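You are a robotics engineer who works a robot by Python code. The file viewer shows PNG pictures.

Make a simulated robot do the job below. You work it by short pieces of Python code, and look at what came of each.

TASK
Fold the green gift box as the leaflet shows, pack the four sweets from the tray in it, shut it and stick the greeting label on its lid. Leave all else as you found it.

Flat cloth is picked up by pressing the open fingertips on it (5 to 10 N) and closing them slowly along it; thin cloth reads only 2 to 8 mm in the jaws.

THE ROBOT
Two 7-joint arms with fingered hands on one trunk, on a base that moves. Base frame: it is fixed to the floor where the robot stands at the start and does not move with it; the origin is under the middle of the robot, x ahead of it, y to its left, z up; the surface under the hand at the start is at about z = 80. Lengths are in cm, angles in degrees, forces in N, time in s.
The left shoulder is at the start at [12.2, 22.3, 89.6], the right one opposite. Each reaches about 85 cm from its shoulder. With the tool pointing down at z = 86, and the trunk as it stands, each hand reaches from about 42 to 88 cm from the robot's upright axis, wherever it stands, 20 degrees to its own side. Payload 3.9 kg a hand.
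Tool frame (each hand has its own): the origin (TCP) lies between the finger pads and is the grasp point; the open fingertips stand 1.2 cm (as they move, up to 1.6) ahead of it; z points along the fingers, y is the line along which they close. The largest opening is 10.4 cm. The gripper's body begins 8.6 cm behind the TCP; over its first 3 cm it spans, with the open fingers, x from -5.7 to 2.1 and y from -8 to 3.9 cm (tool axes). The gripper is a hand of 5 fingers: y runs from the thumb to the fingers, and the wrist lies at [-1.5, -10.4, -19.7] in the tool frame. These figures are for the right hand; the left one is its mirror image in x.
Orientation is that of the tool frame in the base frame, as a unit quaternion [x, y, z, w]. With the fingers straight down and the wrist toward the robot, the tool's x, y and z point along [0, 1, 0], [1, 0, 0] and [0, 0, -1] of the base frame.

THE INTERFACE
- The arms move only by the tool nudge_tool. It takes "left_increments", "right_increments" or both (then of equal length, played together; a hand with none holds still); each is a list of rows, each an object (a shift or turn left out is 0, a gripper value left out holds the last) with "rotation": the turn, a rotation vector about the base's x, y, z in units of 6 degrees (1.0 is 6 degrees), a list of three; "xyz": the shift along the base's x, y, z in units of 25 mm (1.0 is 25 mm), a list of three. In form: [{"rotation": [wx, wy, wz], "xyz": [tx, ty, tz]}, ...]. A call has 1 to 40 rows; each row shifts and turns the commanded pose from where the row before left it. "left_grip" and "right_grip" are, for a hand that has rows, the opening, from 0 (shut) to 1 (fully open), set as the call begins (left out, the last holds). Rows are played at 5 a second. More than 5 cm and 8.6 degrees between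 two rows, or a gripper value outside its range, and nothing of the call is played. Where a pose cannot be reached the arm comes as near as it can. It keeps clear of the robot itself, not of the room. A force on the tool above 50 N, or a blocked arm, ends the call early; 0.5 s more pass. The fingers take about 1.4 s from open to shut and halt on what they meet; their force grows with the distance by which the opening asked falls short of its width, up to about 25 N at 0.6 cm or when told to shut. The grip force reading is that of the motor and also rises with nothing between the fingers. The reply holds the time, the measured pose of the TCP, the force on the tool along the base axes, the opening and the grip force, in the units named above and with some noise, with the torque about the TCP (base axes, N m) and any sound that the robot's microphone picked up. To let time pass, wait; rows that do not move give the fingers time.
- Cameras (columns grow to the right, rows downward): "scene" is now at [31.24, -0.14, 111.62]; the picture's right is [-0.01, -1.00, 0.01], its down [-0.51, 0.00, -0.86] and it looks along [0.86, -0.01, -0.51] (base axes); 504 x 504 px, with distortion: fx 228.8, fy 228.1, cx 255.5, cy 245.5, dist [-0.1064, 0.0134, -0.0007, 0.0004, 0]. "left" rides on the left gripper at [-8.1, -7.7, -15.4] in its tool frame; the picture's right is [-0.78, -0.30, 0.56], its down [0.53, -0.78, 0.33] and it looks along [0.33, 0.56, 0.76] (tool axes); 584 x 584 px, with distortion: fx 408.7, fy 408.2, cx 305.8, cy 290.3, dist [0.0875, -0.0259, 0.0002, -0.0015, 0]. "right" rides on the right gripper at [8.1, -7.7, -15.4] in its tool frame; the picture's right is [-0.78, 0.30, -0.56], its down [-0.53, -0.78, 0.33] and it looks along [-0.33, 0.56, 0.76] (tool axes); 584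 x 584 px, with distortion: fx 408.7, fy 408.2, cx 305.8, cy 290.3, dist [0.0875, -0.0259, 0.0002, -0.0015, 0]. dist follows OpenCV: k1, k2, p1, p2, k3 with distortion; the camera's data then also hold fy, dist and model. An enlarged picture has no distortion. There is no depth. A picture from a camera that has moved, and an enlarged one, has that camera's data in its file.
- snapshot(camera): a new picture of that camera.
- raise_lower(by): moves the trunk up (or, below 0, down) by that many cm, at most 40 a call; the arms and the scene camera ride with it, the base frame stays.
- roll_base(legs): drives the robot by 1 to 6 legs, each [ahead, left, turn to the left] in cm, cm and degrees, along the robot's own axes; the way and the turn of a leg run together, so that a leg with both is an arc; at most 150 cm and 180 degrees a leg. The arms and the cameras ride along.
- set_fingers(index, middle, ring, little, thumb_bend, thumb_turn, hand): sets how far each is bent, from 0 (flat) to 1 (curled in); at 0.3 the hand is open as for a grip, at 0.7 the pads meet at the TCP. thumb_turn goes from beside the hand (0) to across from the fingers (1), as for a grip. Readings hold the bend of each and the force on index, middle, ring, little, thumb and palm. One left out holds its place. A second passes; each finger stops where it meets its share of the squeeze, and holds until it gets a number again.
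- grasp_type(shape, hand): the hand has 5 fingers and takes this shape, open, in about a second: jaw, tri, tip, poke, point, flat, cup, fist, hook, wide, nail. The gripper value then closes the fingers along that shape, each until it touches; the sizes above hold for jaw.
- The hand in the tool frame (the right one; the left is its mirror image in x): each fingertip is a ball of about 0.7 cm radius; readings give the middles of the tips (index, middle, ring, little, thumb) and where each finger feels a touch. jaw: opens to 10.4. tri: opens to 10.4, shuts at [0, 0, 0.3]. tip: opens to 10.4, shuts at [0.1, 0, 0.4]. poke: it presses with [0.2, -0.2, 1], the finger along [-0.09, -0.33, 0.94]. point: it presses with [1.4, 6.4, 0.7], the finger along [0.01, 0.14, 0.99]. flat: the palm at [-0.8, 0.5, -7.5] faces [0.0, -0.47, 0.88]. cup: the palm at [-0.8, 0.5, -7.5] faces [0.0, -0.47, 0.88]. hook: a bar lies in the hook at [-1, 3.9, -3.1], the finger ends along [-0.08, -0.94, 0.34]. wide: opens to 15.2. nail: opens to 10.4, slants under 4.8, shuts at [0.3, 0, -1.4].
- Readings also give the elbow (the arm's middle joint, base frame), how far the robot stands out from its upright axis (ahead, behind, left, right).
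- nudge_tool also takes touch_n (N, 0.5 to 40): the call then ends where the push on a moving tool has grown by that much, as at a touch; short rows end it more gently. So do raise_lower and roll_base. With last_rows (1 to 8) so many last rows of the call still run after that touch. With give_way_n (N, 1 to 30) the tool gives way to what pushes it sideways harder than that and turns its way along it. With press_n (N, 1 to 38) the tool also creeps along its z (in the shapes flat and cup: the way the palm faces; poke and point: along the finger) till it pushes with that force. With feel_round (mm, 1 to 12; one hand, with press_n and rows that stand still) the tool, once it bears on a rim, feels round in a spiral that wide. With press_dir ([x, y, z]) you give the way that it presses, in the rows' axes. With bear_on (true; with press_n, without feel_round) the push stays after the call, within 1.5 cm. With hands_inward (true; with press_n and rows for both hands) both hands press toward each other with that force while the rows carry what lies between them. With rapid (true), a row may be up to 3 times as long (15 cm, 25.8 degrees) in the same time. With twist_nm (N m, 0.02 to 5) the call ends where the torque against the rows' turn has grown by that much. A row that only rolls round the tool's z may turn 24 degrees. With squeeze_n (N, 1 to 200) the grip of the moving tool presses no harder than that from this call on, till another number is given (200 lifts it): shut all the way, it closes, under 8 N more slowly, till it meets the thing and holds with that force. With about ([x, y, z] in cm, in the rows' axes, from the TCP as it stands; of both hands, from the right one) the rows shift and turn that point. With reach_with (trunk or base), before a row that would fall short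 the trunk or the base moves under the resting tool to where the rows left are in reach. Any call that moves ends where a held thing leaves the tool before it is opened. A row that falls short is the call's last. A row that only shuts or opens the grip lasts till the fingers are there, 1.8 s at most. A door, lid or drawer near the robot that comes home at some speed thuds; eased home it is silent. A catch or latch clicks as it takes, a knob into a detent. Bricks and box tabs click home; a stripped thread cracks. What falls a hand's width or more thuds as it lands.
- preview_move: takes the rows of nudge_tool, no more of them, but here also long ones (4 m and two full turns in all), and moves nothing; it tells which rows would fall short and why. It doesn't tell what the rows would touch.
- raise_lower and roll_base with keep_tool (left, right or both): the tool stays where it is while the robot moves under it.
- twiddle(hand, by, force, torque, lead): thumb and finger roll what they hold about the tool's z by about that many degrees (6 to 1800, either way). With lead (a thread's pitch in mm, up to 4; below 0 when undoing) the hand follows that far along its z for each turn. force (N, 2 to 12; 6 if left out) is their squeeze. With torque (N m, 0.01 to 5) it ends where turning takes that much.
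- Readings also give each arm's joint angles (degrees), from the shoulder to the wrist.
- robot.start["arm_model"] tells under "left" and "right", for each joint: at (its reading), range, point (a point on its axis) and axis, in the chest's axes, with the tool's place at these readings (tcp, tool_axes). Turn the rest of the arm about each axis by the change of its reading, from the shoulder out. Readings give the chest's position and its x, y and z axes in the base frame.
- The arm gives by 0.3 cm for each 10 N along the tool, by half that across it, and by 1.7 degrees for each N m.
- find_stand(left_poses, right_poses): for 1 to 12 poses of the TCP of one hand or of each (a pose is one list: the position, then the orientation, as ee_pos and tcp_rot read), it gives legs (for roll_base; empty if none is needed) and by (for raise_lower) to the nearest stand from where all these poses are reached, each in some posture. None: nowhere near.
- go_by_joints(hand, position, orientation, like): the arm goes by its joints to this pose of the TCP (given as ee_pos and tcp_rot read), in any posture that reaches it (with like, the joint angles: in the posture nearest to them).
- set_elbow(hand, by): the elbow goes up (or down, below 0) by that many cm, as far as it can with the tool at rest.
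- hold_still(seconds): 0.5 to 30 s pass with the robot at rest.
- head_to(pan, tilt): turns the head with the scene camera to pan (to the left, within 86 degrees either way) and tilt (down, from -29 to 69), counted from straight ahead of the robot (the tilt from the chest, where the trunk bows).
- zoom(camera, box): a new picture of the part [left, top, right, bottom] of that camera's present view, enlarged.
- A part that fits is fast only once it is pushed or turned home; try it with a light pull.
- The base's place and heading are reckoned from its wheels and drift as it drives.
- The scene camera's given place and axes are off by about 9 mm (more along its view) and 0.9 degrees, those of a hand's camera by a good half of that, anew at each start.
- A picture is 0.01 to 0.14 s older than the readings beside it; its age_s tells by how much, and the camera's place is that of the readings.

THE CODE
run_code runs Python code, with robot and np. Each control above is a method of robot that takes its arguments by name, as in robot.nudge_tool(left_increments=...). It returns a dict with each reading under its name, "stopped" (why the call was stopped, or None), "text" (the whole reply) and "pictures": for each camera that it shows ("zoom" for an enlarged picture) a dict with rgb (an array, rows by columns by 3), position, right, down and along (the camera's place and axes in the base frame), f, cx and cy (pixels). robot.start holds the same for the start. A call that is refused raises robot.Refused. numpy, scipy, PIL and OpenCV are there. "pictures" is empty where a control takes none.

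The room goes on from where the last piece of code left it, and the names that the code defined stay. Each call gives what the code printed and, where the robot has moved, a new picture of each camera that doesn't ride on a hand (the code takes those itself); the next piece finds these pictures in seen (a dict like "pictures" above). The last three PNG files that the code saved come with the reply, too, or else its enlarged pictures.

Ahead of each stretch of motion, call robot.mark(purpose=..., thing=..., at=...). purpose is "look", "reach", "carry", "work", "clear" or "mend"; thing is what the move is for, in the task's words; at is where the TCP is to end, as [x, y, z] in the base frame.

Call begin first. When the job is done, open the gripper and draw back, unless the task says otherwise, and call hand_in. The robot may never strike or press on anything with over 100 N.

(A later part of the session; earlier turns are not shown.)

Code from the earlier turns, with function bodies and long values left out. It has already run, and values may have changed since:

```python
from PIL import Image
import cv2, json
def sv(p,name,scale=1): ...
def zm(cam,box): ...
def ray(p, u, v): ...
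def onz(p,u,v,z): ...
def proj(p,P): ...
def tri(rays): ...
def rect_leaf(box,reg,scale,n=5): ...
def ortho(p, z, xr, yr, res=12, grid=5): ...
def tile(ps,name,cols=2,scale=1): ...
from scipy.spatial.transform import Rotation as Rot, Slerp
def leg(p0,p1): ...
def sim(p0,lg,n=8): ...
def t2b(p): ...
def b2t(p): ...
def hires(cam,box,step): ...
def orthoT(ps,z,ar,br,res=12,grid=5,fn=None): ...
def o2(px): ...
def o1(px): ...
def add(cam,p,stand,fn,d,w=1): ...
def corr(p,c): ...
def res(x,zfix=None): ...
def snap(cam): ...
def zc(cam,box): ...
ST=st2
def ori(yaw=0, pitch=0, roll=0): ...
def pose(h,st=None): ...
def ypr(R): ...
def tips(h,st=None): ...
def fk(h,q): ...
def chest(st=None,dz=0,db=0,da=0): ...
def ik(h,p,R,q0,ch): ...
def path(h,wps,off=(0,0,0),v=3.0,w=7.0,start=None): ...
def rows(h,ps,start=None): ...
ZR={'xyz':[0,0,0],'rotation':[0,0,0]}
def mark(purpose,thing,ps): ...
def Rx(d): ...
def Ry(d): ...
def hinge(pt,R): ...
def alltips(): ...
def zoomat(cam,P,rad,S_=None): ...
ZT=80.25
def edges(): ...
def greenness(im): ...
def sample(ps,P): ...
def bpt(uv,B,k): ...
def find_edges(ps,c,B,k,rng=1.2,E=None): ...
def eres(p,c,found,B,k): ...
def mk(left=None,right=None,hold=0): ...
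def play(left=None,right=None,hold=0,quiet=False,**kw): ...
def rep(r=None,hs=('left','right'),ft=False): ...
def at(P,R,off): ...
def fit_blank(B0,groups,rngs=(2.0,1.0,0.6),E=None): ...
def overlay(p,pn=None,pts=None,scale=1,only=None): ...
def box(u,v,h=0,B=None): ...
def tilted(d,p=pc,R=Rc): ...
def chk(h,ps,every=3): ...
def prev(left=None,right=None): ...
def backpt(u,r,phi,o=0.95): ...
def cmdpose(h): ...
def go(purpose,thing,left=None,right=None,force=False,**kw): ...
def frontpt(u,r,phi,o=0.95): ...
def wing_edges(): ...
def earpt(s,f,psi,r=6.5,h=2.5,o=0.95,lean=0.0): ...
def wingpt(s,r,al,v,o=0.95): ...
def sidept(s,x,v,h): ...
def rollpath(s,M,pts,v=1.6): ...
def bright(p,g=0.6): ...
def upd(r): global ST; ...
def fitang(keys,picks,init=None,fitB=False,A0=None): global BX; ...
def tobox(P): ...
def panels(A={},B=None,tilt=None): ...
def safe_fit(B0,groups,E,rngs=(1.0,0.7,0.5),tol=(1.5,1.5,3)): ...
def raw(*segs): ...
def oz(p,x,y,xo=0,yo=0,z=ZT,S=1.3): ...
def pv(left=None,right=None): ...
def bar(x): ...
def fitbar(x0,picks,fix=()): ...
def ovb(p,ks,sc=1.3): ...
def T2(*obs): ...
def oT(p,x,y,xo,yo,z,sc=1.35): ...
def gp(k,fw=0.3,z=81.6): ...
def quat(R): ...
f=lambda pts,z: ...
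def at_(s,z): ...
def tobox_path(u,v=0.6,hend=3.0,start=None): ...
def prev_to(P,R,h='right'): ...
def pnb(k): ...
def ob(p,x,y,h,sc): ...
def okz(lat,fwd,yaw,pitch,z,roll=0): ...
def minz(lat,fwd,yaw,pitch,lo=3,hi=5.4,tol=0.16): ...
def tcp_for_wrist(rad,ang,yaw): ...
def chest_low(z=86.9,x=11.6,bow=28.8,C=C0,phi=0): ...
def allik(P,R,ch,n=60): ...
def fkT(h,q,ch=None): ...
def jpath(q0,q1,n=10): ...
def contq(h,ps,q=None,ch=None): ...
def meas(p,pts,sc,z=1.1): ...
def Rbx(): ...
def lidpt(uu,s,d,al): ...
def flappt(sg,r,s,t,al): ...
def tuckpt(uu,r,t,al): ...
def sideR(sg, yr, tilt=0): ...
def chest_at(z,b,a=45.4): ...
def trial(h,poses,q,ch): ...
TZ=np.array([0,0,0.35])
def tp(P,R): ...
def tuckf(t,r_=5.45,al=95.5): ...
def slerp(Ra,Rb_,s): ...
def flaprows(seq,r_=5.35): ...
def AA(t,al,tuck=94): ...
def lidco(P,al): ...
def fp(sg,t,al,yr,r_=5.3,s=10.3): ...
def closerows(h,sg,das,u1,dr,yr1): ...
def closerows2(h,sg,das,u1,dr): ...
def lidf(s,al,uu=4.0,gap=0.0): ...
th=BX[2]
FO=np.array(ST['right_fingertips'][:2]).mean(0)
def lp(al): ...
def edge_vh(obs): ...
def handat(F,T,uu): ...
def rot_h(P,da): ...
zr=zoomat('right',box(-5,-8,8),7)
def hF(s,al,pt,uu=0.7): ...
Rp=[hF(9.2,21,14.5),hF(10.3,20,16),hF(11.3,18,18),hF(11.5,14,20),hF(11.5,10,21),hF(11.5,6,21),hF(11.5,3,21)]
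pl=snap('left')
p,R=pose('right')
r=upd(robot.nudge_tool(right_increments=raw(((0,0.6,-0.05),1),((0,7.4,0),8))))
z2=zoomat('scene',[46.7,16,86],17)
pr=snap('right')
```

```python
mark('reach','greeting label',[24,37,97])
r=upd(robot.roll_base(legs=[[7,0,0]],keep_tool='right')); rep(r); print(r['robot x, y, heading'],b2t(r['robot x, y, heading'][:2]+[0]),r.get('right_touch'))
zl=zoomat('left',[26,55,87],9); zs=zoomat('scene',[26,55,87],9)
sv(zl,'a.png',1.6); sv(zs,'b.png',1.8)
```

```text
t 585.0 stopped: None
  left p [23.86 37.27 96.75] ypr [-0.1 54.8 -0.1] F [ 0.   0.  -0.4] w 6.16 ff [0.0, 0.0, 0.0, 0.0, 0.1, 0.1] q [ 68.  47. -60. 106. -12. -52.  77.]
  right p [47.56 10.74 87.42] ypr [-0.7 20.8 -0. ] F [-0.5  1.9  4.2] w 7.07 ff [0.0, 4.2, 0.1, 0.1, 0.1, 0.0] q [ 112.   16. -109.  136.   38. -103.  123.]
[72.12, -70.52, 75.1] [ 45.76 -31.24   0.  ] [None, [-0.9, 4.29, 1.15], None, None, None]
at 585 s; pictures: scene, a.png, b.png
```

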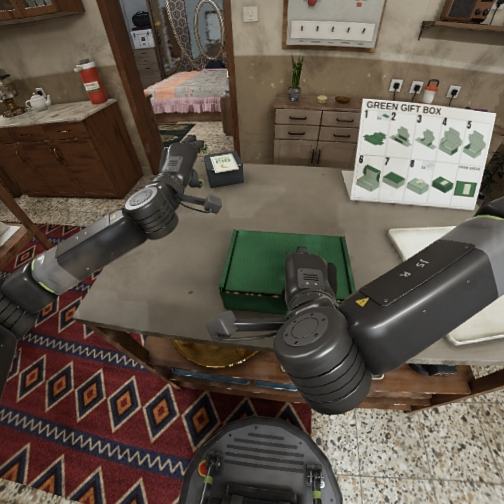

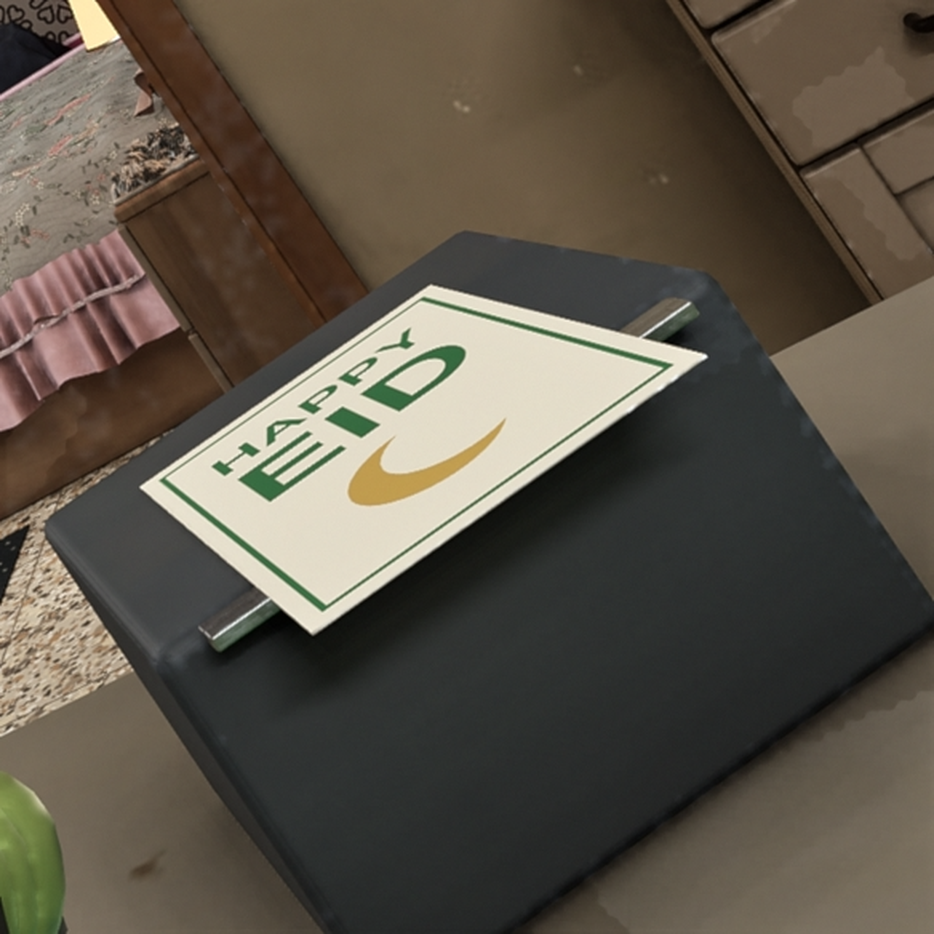

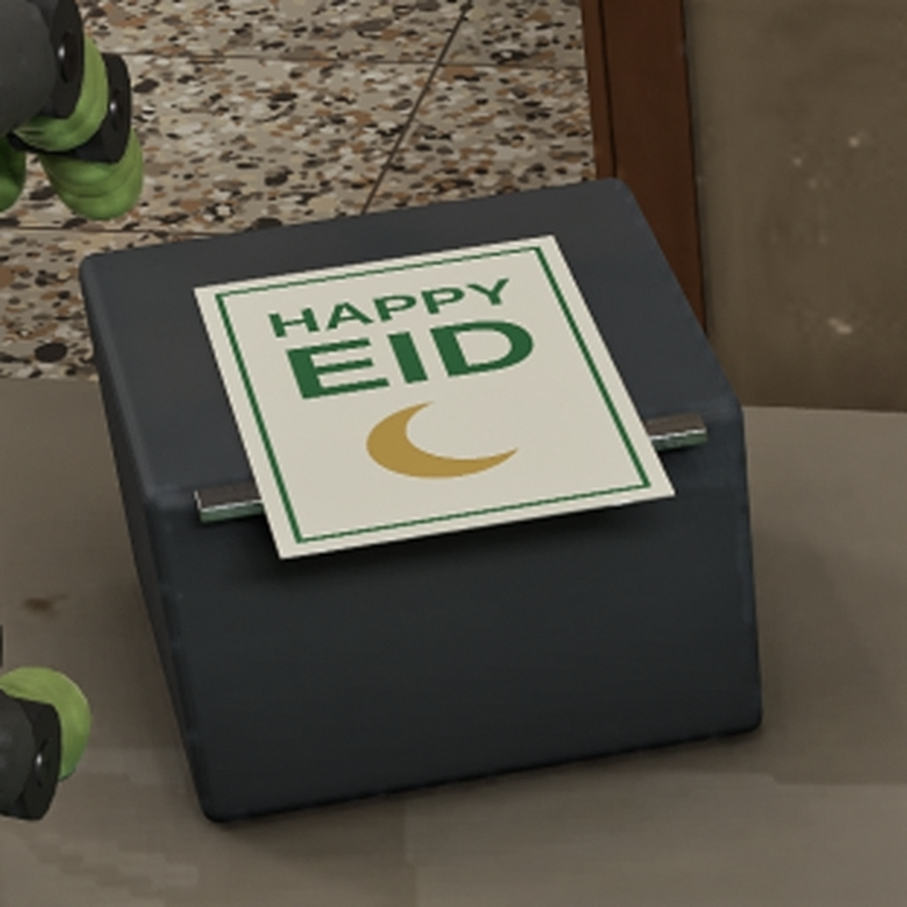

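```python
pk={'FL':((313,634),(280,559)),'FR':((707,355),(676,496)),'BR':((431,285),(553,235)),'BL':((140,487),(194,290)),'barL':((212,641),(200,510)),'barR':((693,303),(706,428)),'botR':((933,630),(758,730))}
Q={}
for k,(a,b) in pk.items():
    X,res=T2((zl,*a,0,0,1.6),(zs,*b,0,0,1.8)); Q[k]=X; print(k,X,res)
print(np.linalg.norm(Q['FR']-Q['FL']),np.linalg.norm(Q['BL']-Q['FL']),np.linalg.norm(Q['BR']-Q['FR']),np.degrees(np.arctan2(*(Q['FR']-Q['FL'])[1::-1])))
for hz in (87.2,87.6,88):
    print(hz,[oT(zl,*pk[k][0],0,0,hz,1.6) for k in ('FL','FR','BR','BL','barL','barR')])
```

```text
FL [23.62 49.43 88.01] [0.07, 0.07]
FR [30.43 53.09 87.65] [0.09, 0.09]
BR [26.03 63.5  87.72] [0.09, 0.09]
BL [19.29 59.75 88.04] [0.08, 0.08]
barL [21.57 51.33 87.85] [0.07, 0.07]
barR [30.54 56.06 87.45] [0.05, 0.05]
botR [30.67 58.75 79.11] [0.08, 0.08]
7.739593012555635 11.191612931119447 11.301902494713 28.255581704791588
87.2 [[22.97, 51.39], [30.29, 54.45], [25.67, 65.47], [18.31, 62.48], [20.94, 52.96], [30.47, 56.88]]
87.6 [[23.25, 50.43], [30.35, 53.4], [25.87, 64.08], [18.74, 61.18], [21.28, 51.96], [30.51, 55.76]]
88 [[23.53, 49.47], [30.4, 52.35], [26.06, 62.69], [19.16, 59.88], [21.63, 50.95], [30.56, 54.63]]
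at 585 s; pictures: none, as the robot has not moved
```

```python
nL=np.array([-0.386,0.922,0]); EC=np.array([27.05,51.8,87.62]); GP=EC+1.25*nL
RG=ori(2,63)
Lp=path('left',[(GP+[0.3,-7,1.6],ori(1,61),2.6),(GP+[0.3,-3.6,0],RG,1.6)],off=TZ)
pv(Lp+[tp(GP,RG)],None); chk('left',Lp+[tp(GP,RG)],2)
r=go('reach','greeting label',Lp,None,left_grip=0.36)
zl=zoomat('left',EC,7); zs=zoomat('scene',EC,8)
LB={'l':np.array([[23.5,50.3,87.62],[30.6,53.25,87.62],[26.17,63.85,87.62],[19.07,60.9,87.62]])}
Image.fromarray(overlay(zl,LB,pts=tips('left')[[0,1,4]],scale=1.6)).save('a.png'); Image.fromarray(overlay(zs,LB,pts=tips('left')[[0,1,4]],scale=1.8)).save('b.png'); rep(r,['right'])
```

```text
['every row is in reach']
   0 [ 67.  43. -60. 101. -16. -49.  79.] 0.0 elb [ 2. -4. 93.] wr [23. 17. 98.]
   2 [ 65.  37. -59.  90. -27. -44.  85.] 0.0 elb [ 5. -3. 91.] wr [24. 20. 94.]
   4 [ 64.  29. -59.  78. -40. -39.  94.] 0.0 elb [ 8. -1. 89.] wr [26. 23. 90.]
   6 [ 64.  25. -58.  69. -49. -36. 101.] 0.0 elb [11. -0. 89.] wr [26. 26. 88.]
   8 [ 70.  17. -59.  49. -62. -30. 116.] 0.0 elb [15.  2. 91.] wr [26. 30. 87.]
t 587.9 stopped: None
  left p [27.03 49.08 87.75] ypr [ 2.1 62.8  0.2] F [ 0.2 -0.5  0.3] w 3.81 ff [0.0, 0.0, 0.0, 0.0, 0.0, 0.1] q [ 63.  23. -55.  64. -55. -34. 104.]
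t 587.9 stopped: None
  right p [47.61 10.73 87.44] ypr [-0.7 20.8 -0. ] F [ 0.6 -0.   0.8] w 7.13 ff [0.0, 0.4, 0.0, 0.0, 0.0, 0.0] q [ 112.   16. -109.  136.   39. -103.  123.]
at 588 s; pictures: scene, a.png, b.png
```

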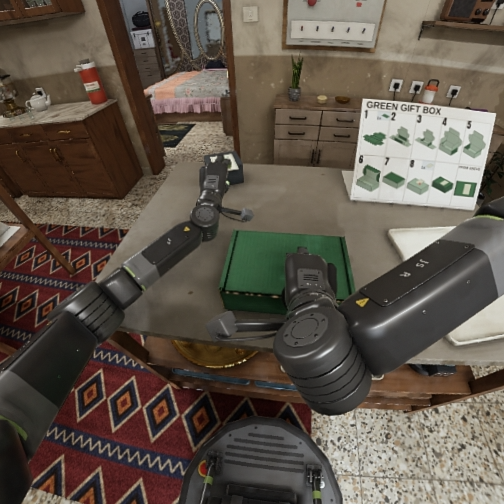

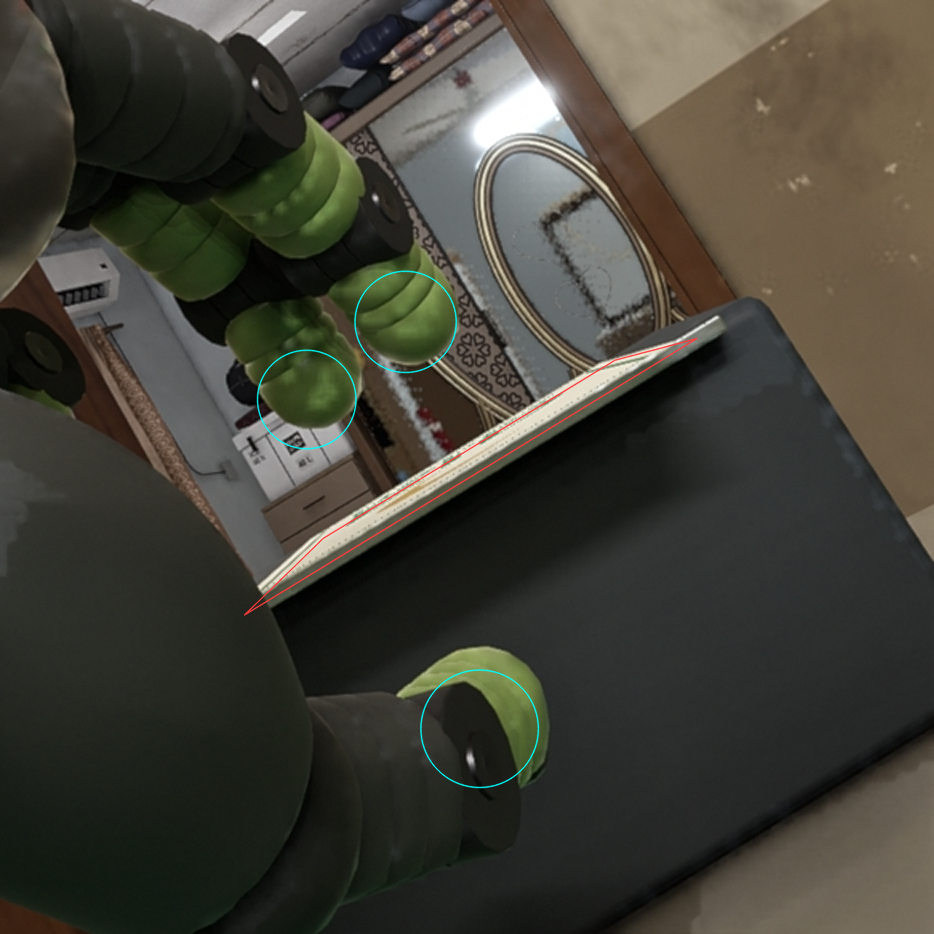

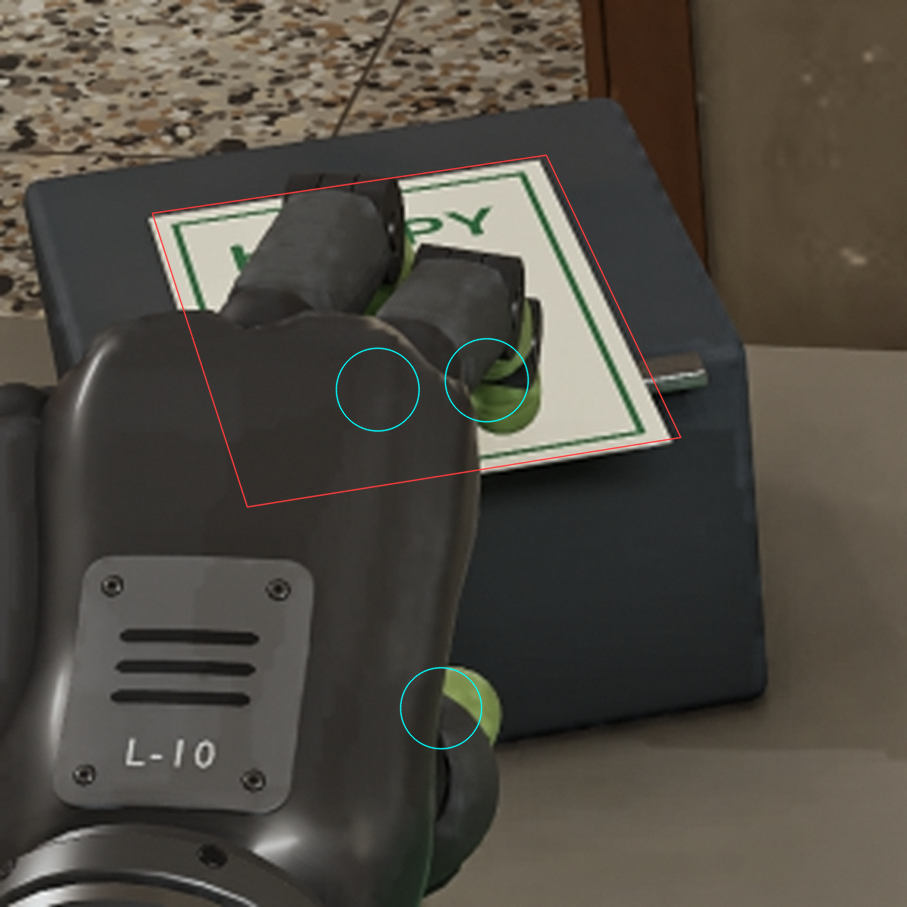

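```python
GP=np.array([26.3,52.85,87.5])
Lp=path('left',[(GP+[0.05,-1,0],RG,1.3),(GP,RG,0.5)],off=TZ)
r=go('reach','greeting label',Lp,None,touch_n=2.5); print(r.get('left_touch'))
if not r['stopped']:
    r=upd(robot.nudge_tool(left_increments=[ZR],left_grip=0.0,squeeze_n=6)); rep(r,['left']); print(r.get('left_touch'),r['left_fingertips'])
zl=zoomat('left',EC,7); zs=zoomat('scene',EC,8)
tile([overlay(zl,LB,pts=tips('left')[[0,1,4]]),overlay(zs,LB)],'a.png',2,1.4)
```

```text
t 589.9 stopped: None
  left p [26.41 52.48 87.78] ypr [ 1.9 63.4 -0.4] F [-0.4  0.6 -0.3] w 3.81 ff [0.1, 0.0, 0.0, 0.0, 0.1, 0.0] q [ 68.  18. -56.  50. -65. -30. 117.]
None
t 591.9 stopped: None
  left p [26.33 52.5  87.83] ypr [ 2.  63.6 -0.5] F [0.3 1.  4.9] w 0.0 ff [6.2, 2.5, 0.0, 0.0, 4.6, 0.0] q [ 68.  18. -56.  50. -66. -30. 117.]
[[-0.88, -0.06, 0.64], [0.77, 0.0, 0.81], None, None, [-0.03, -0.66, -0.39]] [[-0.88, 0.35, 0.41], [0.89, 0.4, 0.4], [2.51, -0.69, -5.68], [3.59, -0.83, -6.3], [-0.05, -1.0, 0.31]]
at 592 s; pictures: scene, a.png
```

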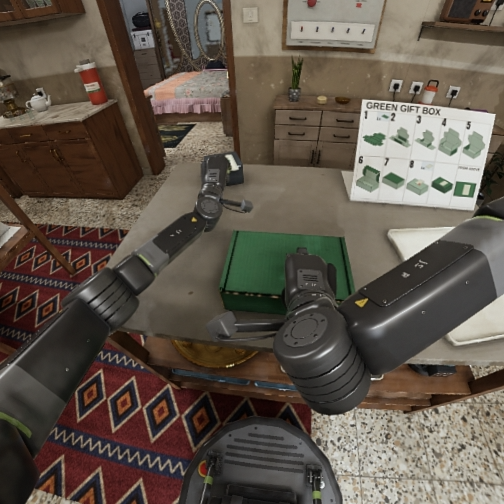

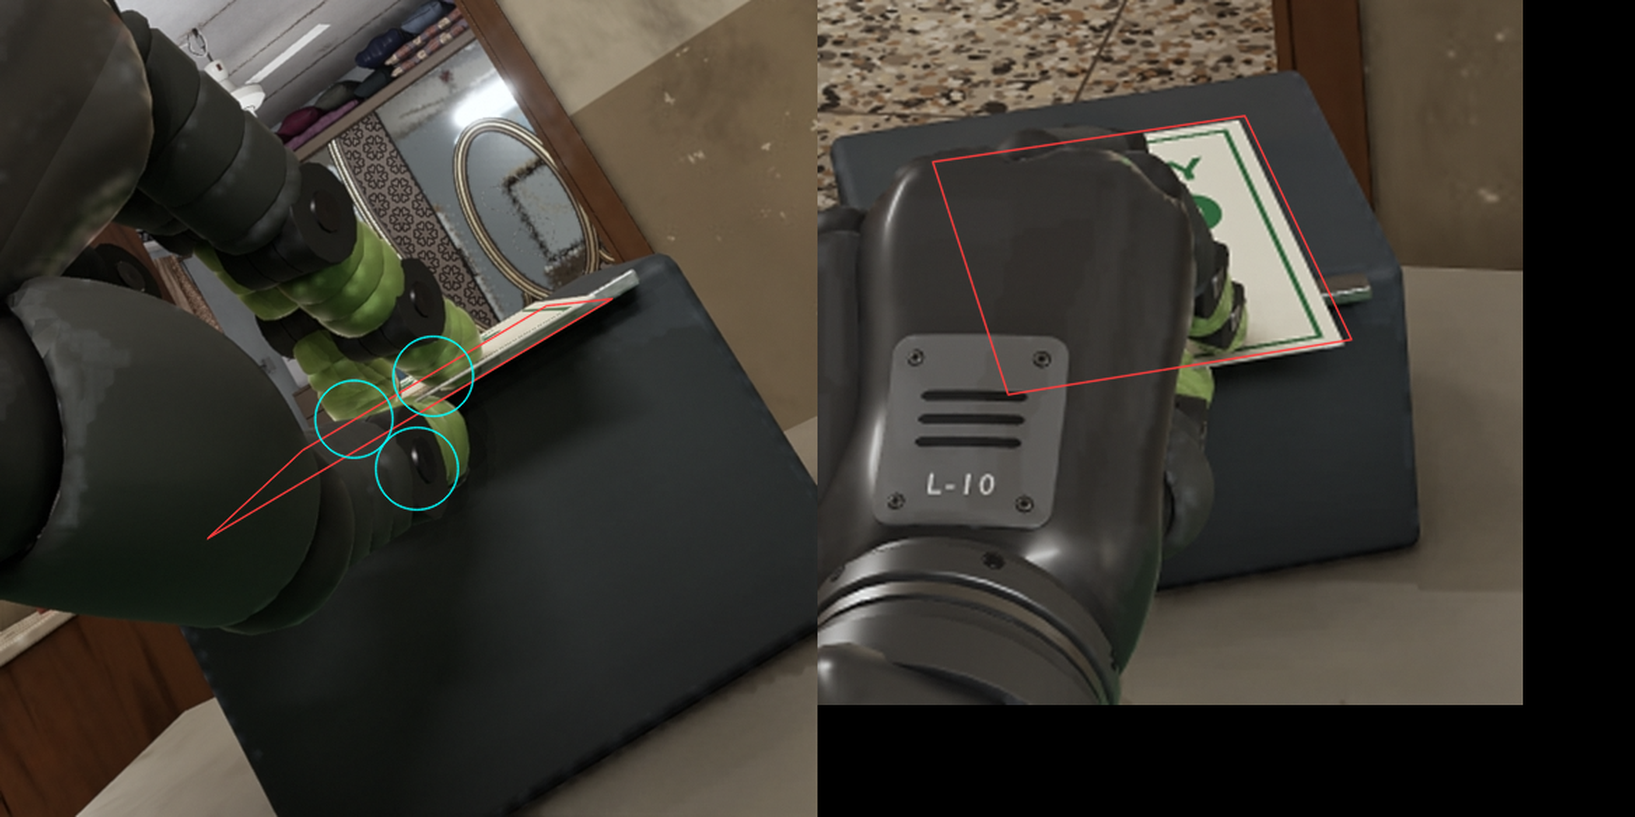

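```python
p,R=pose('left'); P0=p+R@TZ
Lp=path('left',[(P0+[0,0,0.3],RG,0.3),(P0+[0.1,-0.2,1.0],ori(2,65),0.35),(P0+[0.2,-0.5,2.2],ori(2,68),0.6)],off=TZ)
r=go('carry','greeting label',Lp,None,left_grip=0.0,squeeze_n=10); print(r.get('left_touch'),r['left_fingertips'])
zl=zoomat('left',EC+[0,3,1],9); zs=zoomat('scene',EC+[0,3,1],10)
tile([overlay(zl,LB),overlay(zs,LB)],'a.png',2,1.4)
```

```text
t 593.8 stopped: None
  left p [26.42 52.2  89.99] ypr [ 2.1 67.7  0.5] F [ 0.1 -0.4  0.4] w 0.0 ff [4.6, 3.9, 0.0, 0.0, 8.3, 0.0] q [ 68.  18. -56.  52. -70. -32. 119.]
[[-0.85, -0.29, 0.55], [0.93, -0.2, 0.42], None, None, [-0.02, -0.33, 0.11]] [[-0.88, 0.29, 0.39], [0.88, 0.22, 0.29], [2.5, -0.43, -6.47], [3.66, -0.6, -7.01], [0.01, -0.95, 0.24]]
at 594 s; pictures: scene, a.png
```

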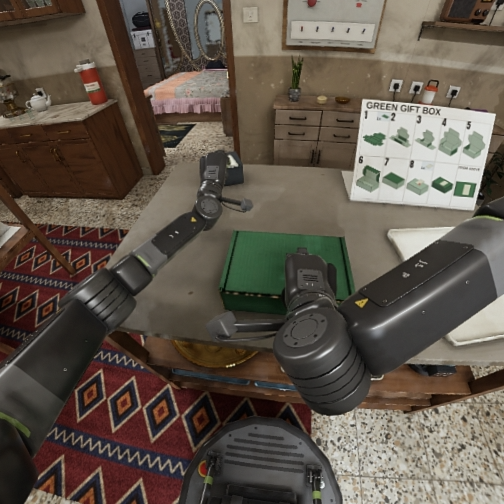

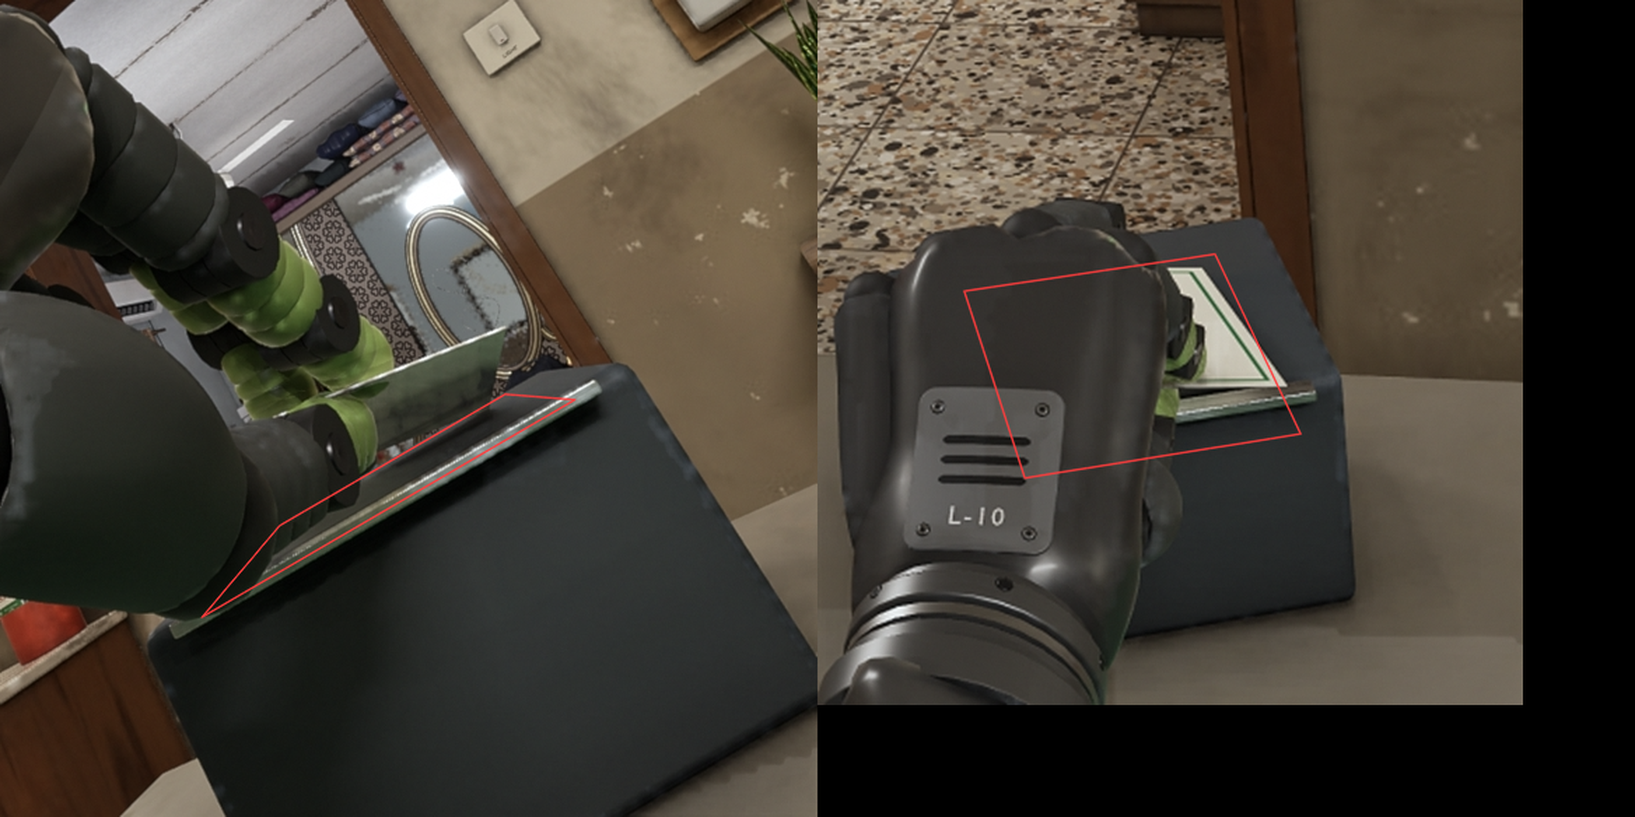

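```python
za=zc('scene',[400,160,490,215]); sv(za,'a.png',2.2)
zb=zc('scene',[446,172,486,206]); sv(zb,'b.png',1.8)
z2=zoomat('scene',[46.8,15.5,86],17); sv(bright(z2,0.8),'c.png',2)
```

```text
at 594 s; pictures: a.png, b.png, c.png
```

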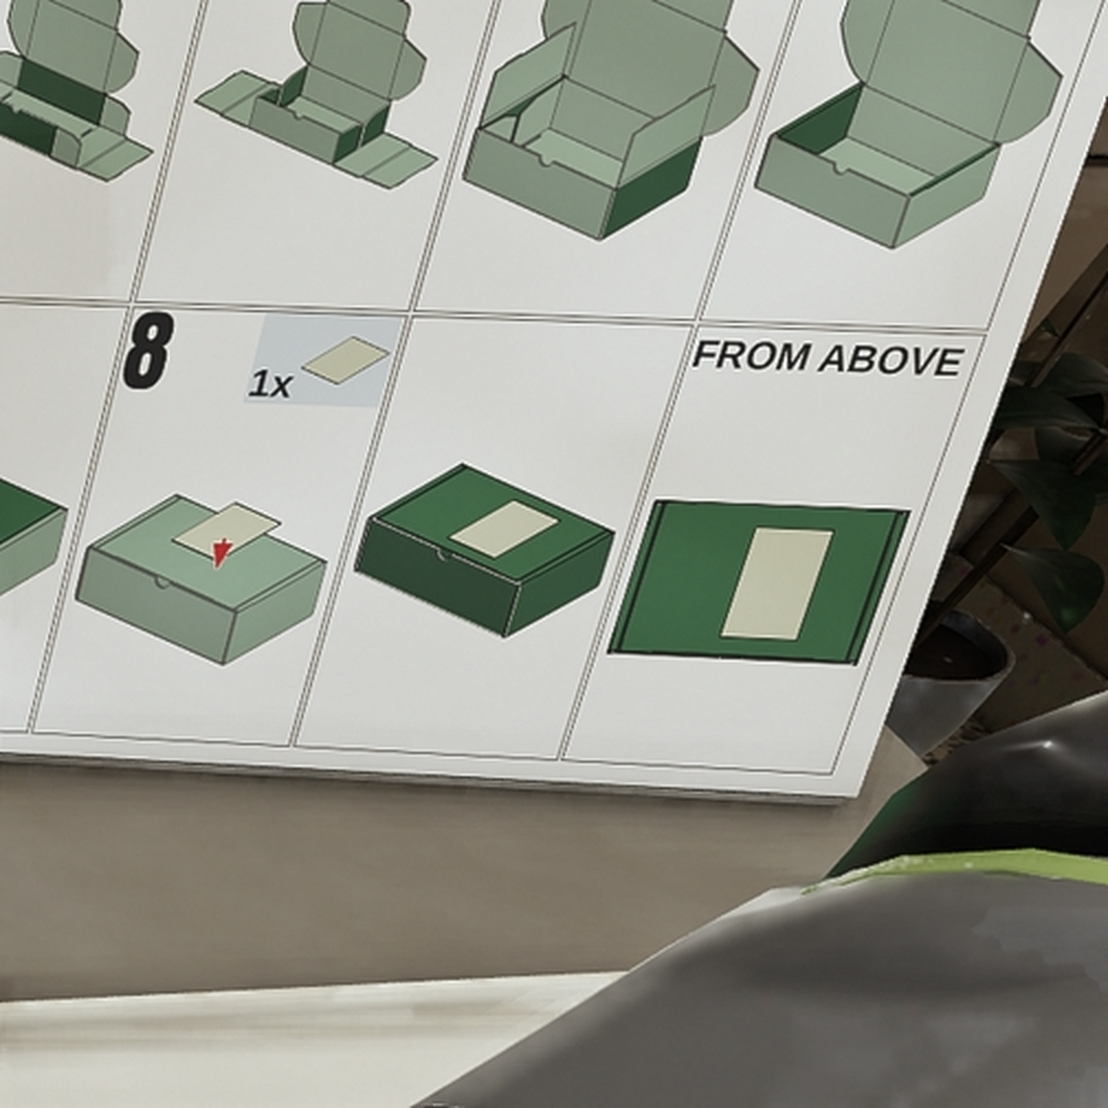

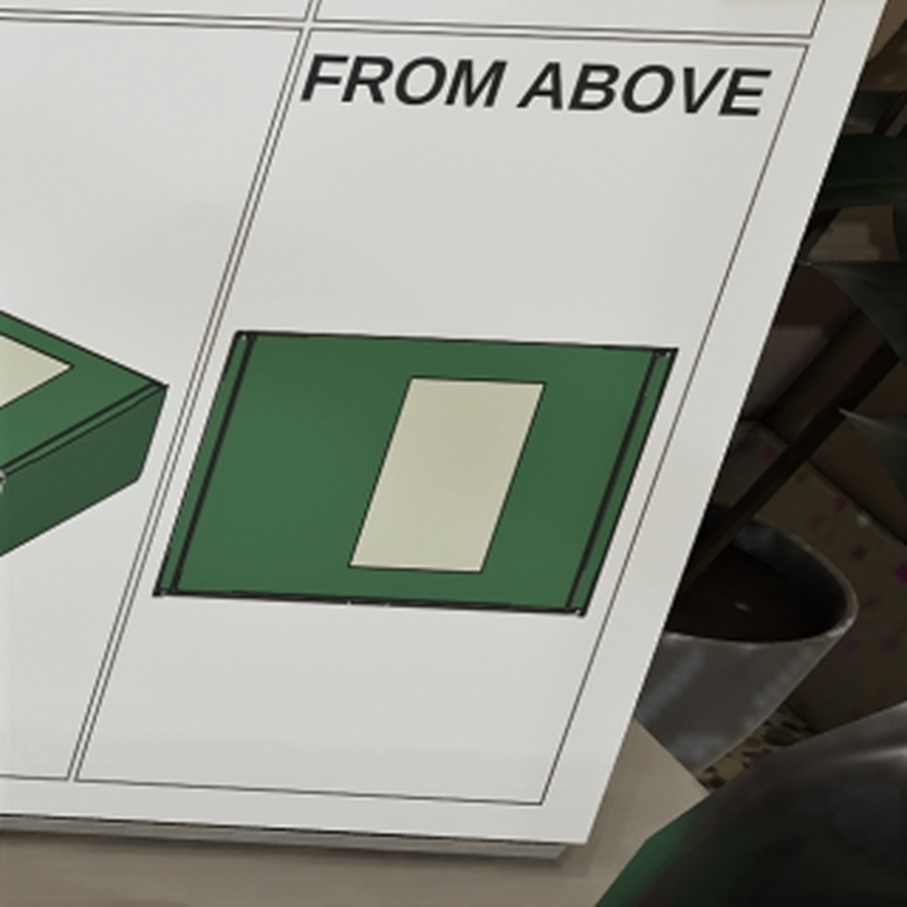

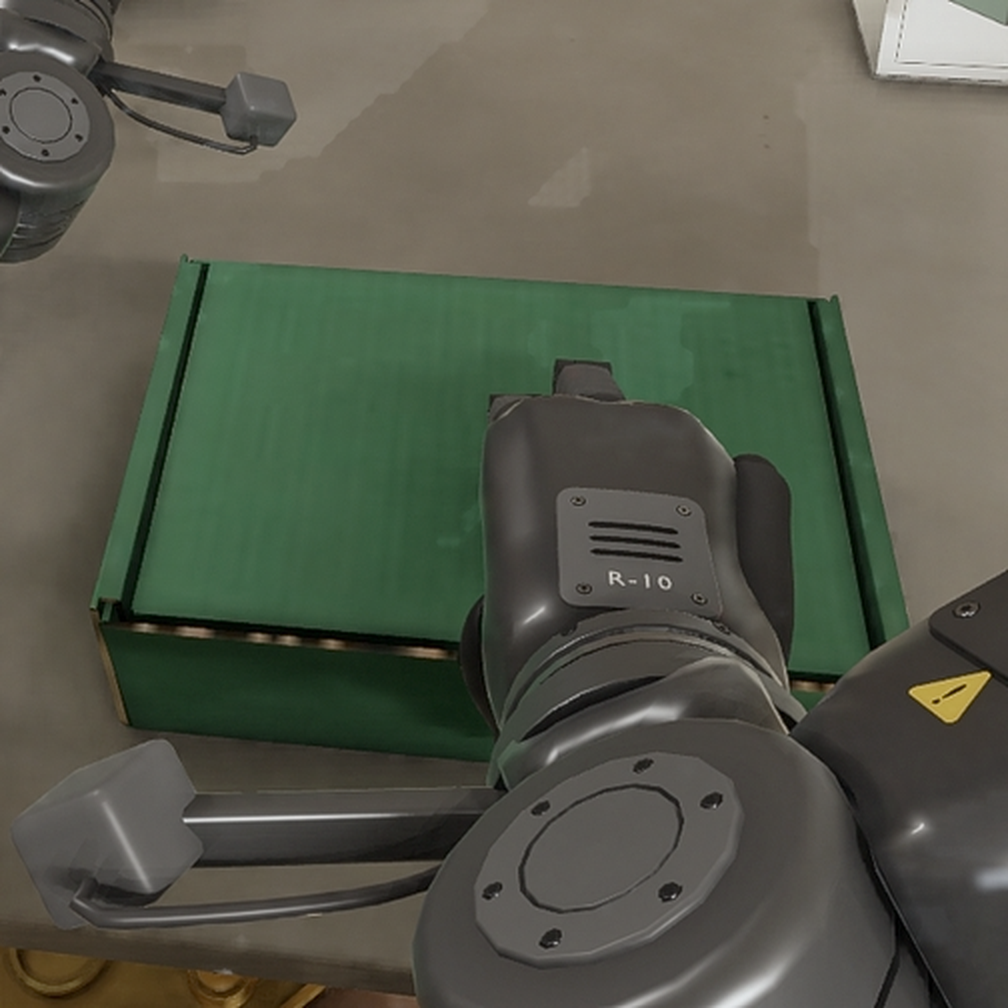

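```python
src=np.float32([[236,331],[678,349],[584,616],[153,596]]); dst=np.float32([[-12.65,8.3],[12.65,8.3],[12.65,-8.3],[-12.65,-8.3]])
Hm=cv2.getPerspectiveTransform(src,dst); lab=cv2.perspectiveTransform(np.float32([[[412,377],[546,383],[482,573],[348,567]]]),Hm)[0]; print(lab.round(2),lab.mean(0).round(2))
cs=[oT(z2,*x,0,0,ZT+7.75,2) for x in [(183,258),(836,298),(92,606)]]; print(cs)
lidc=[oT(z2,*x,0,0,ZT+hh,2) for x,hh in [((209,264),7.95),((807,300),7.95),((135,615),7.5),((800,674),7.5)]]; print(lidc)
th=np.degrees(np.arctan2(cs[1][1]-cs[0][1],cs[1][0]-cs[0][0])); mid=(np.array(cs[0])+cs[1])/2
BX=np.array([mid[0]+8.25*np.sin(np.radians(th)),mid[1]-8.25*np.cos(np.radians(th)),th]); print(BX,[tobox(np.r_[c,88]).round(2) for c in cs+lidc])
```

```text
[[-1.79  5.95]
 [ 5.9   5.93]
 [ 5.95 -5.91]
 [-1.87 -5.91]] [2.05 0.02]
[[34.28, 24.41], [59.16, 24.58], [34.31, 8.53]]
[[35.4, 23.96], [58.0, 24.16], [35.65, 8.5], [55.89, 8.58]]
[46.78 16.25  0.39] [array([-12.44,   8.25,   7.75]), array([12.44,  8.25,  7.75]), array([-12.52,  -7.63,   7.75]), array([-11.32,   7.79,   7.75]), array([11.28,  7.84,  7.75]), array([-11.18,  -7.67,   7.75]), array([ 9.06, -7.73,  7.75])]
at 594 s; pictures: none, as the robot has not moved
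```

```python
def Rlab(tau,rel=20.6): return Rbx()@Rot.from_euler('x',-tau,degrees=True).as_matrix()@ori(-rel,90)
p,R=pose('left'); P0=p+R@TZ
Lp=path('left',[(P0+[0.5,-1.2,4.2],ori(0,73),1.4),(P0+[2.5,-8,8],ori(-6,72),2.6),((38,25,97.5),Rlab(23),3.2),(box(1.0,-2,16),Rlab(25),2.8),(box(2.05,-3.5,15),Rlab(25),1.4)],off=TZ,w=6)
pr_,Rr_=pose('right'); RP=ori(88+th,-12); FO=np.array(ST['right_fingertips'][:2]).mean(0)
Rp=[(pr_,Rr_)]*3+path('right',[(pr_+[0,-0.5,1.2],Rr_,0.7),(pr_+[1.5,-0.5,5.5],ori(8,14),2.0),(box(11,1,15),ori(55,0),2.6),(box(6,4,14.8)-RP@FO,RP,2.0)],w=8.2)
print(len(Lp),len(Rp)); pv(Lp,Rp); chk('left',Lp); chk('right',Rp)
```

```text
23 19
['every row is in reach']
   0 [ 68.  19. -55.  54. -71. -31. 119.] 0.0 elb [14.  2. 90.] wr [26. 30. 88.]
   3 [ 67.  21. -54.  59. -73. -32. 120.] 0.0 elb [13.  1. 90.] wr [25. 29. 90.]
   6 [ 65.  30. -56.  79. -55. -34. 105.] 0.0 elb [ 8. -1. 90.] wr [25. 24. 93.]
   9 [ 62.  37. -58.  98. -43. -40.  97.] 0.0 elb [ 5. -3. 90.] wr [26. 17. 94.]
   12 [ 58.  42. -60. 116. -38. -48.  93.] 0.0 elb [ 3. -6. 89.] wr [28.  9. 95.]
   15 [ 54.  40. -62. 129. -37. -57.  89.] 0.0 elb [ 3. -7. 88.] wr [31.  2. 95.]
   18 [ 51.  31. -67. 135. -41. -68.  80.] 0.0 elb [ 8. -6. 84.] wr [36. -3. 95.]
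   21 [ 47.  22. -72. 136. -48. -74.  73.] 0.0 elb [13. -6. 81.] wr [40. -8. 94.]
   22 [ 44.  21. -72. 136. -50. -74.  72.] 0.0 elb [13. -7. 80.] wr [41. -8. 94.]
   0 [ 118.   14. -113.  136.   42.  -98.  128.] 0.0 elb [ 74.   5. 115.] wr [ 49.  -6. 102.]
   3 [ 122.   13. -114.  137.   45.  -96.  130.] 0.0 elb [ 73.   5. 117.] wr [ 49.  -6. 103.]
   6 [ 127.   22. -109.  138.   51.  -87.  117.] 0.0 elb [ 78.   2. 119.] wr [ 51.  -5. 108.]
   9 [ 125.   42. -104.  134.   60.  -65.   79.] 0.0 elb [ 88.  -2. 116.] wr [ 58.   1. 112.]
   12 [117.  52. -94. 118.  89. -57.  23.] 0.0 elb [ 92.  -5. 112.] wr [ 65.   9. 114.]
   15 [112.  46. -87. 101. 107. -68. -13.] 0.0 elb [ 90.  -2. 111.] wr [ 66.  16. 116.]
   18 [111.  35. -86.  86. 114. -82. -36.] 0.0 elb [ 85.   2. 111.] wr [ 63.  21. 118.]
at 594 s; pictures: scene
```

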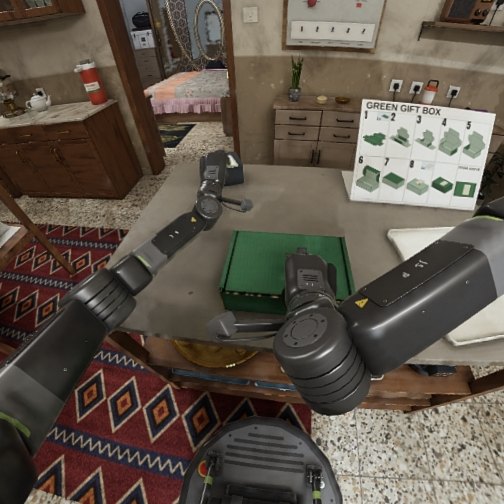

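```python
Rp=[(pr_,Rr_)]*4+path('right',[(pr_+[0,-0.5,1.2],Rr_,0.7),(pr_+[1.5,-0.5,5.5],ori(8,14),2.0),(box(11,1,15),ori(55,0),2.6),(box(7.8,4,15.2)-RP@FO,RP,2.0)],w=8.2)
r=go('carry','greeting label',Lp,Rp); print(r.get('left_touch'), b2t(r['left_elbow']))
zs=zoomat('scene',box(1,0,10),15); zl=zoomat('left',box(2,1,12),9); zr=zoomat('right',box(2,1,11),10)
sv(zs,'a.png',2); sv(zl,'b.png',1.6); sv(zr,'c.png',1.6)
```

```text
t 599.7 stopped: None
  left p [48.81 12.4  95.34] ypr [-18.6  66.2  -8.8] F [-0.5 -0.3  0.6] w 0.0 ff [4.4, 5.2, 0.1, 0.0, 9.7, 0.1] q [ 47.  22. -75. 136. -50. -76.  75.]
  right p [58.74 20.1  96.89] ypr [ 88.5 -12.2   0.2] F [-0.7 -0.6  0.1] w 7.09 ff [0.1, 0.1, 0.0, 0.0, 0.0, 0.0] q [115.  38. -91.  86. 118. -80. -39.]
[[-0.86, -0.27, 0.39], [0.89, -0.26, 0.26], None, None, [0.06, -0.3, 0.36]] [12.94 -6.4  81.02]
at 600 s; pictures: scene, a.png, b.png, c.png
```

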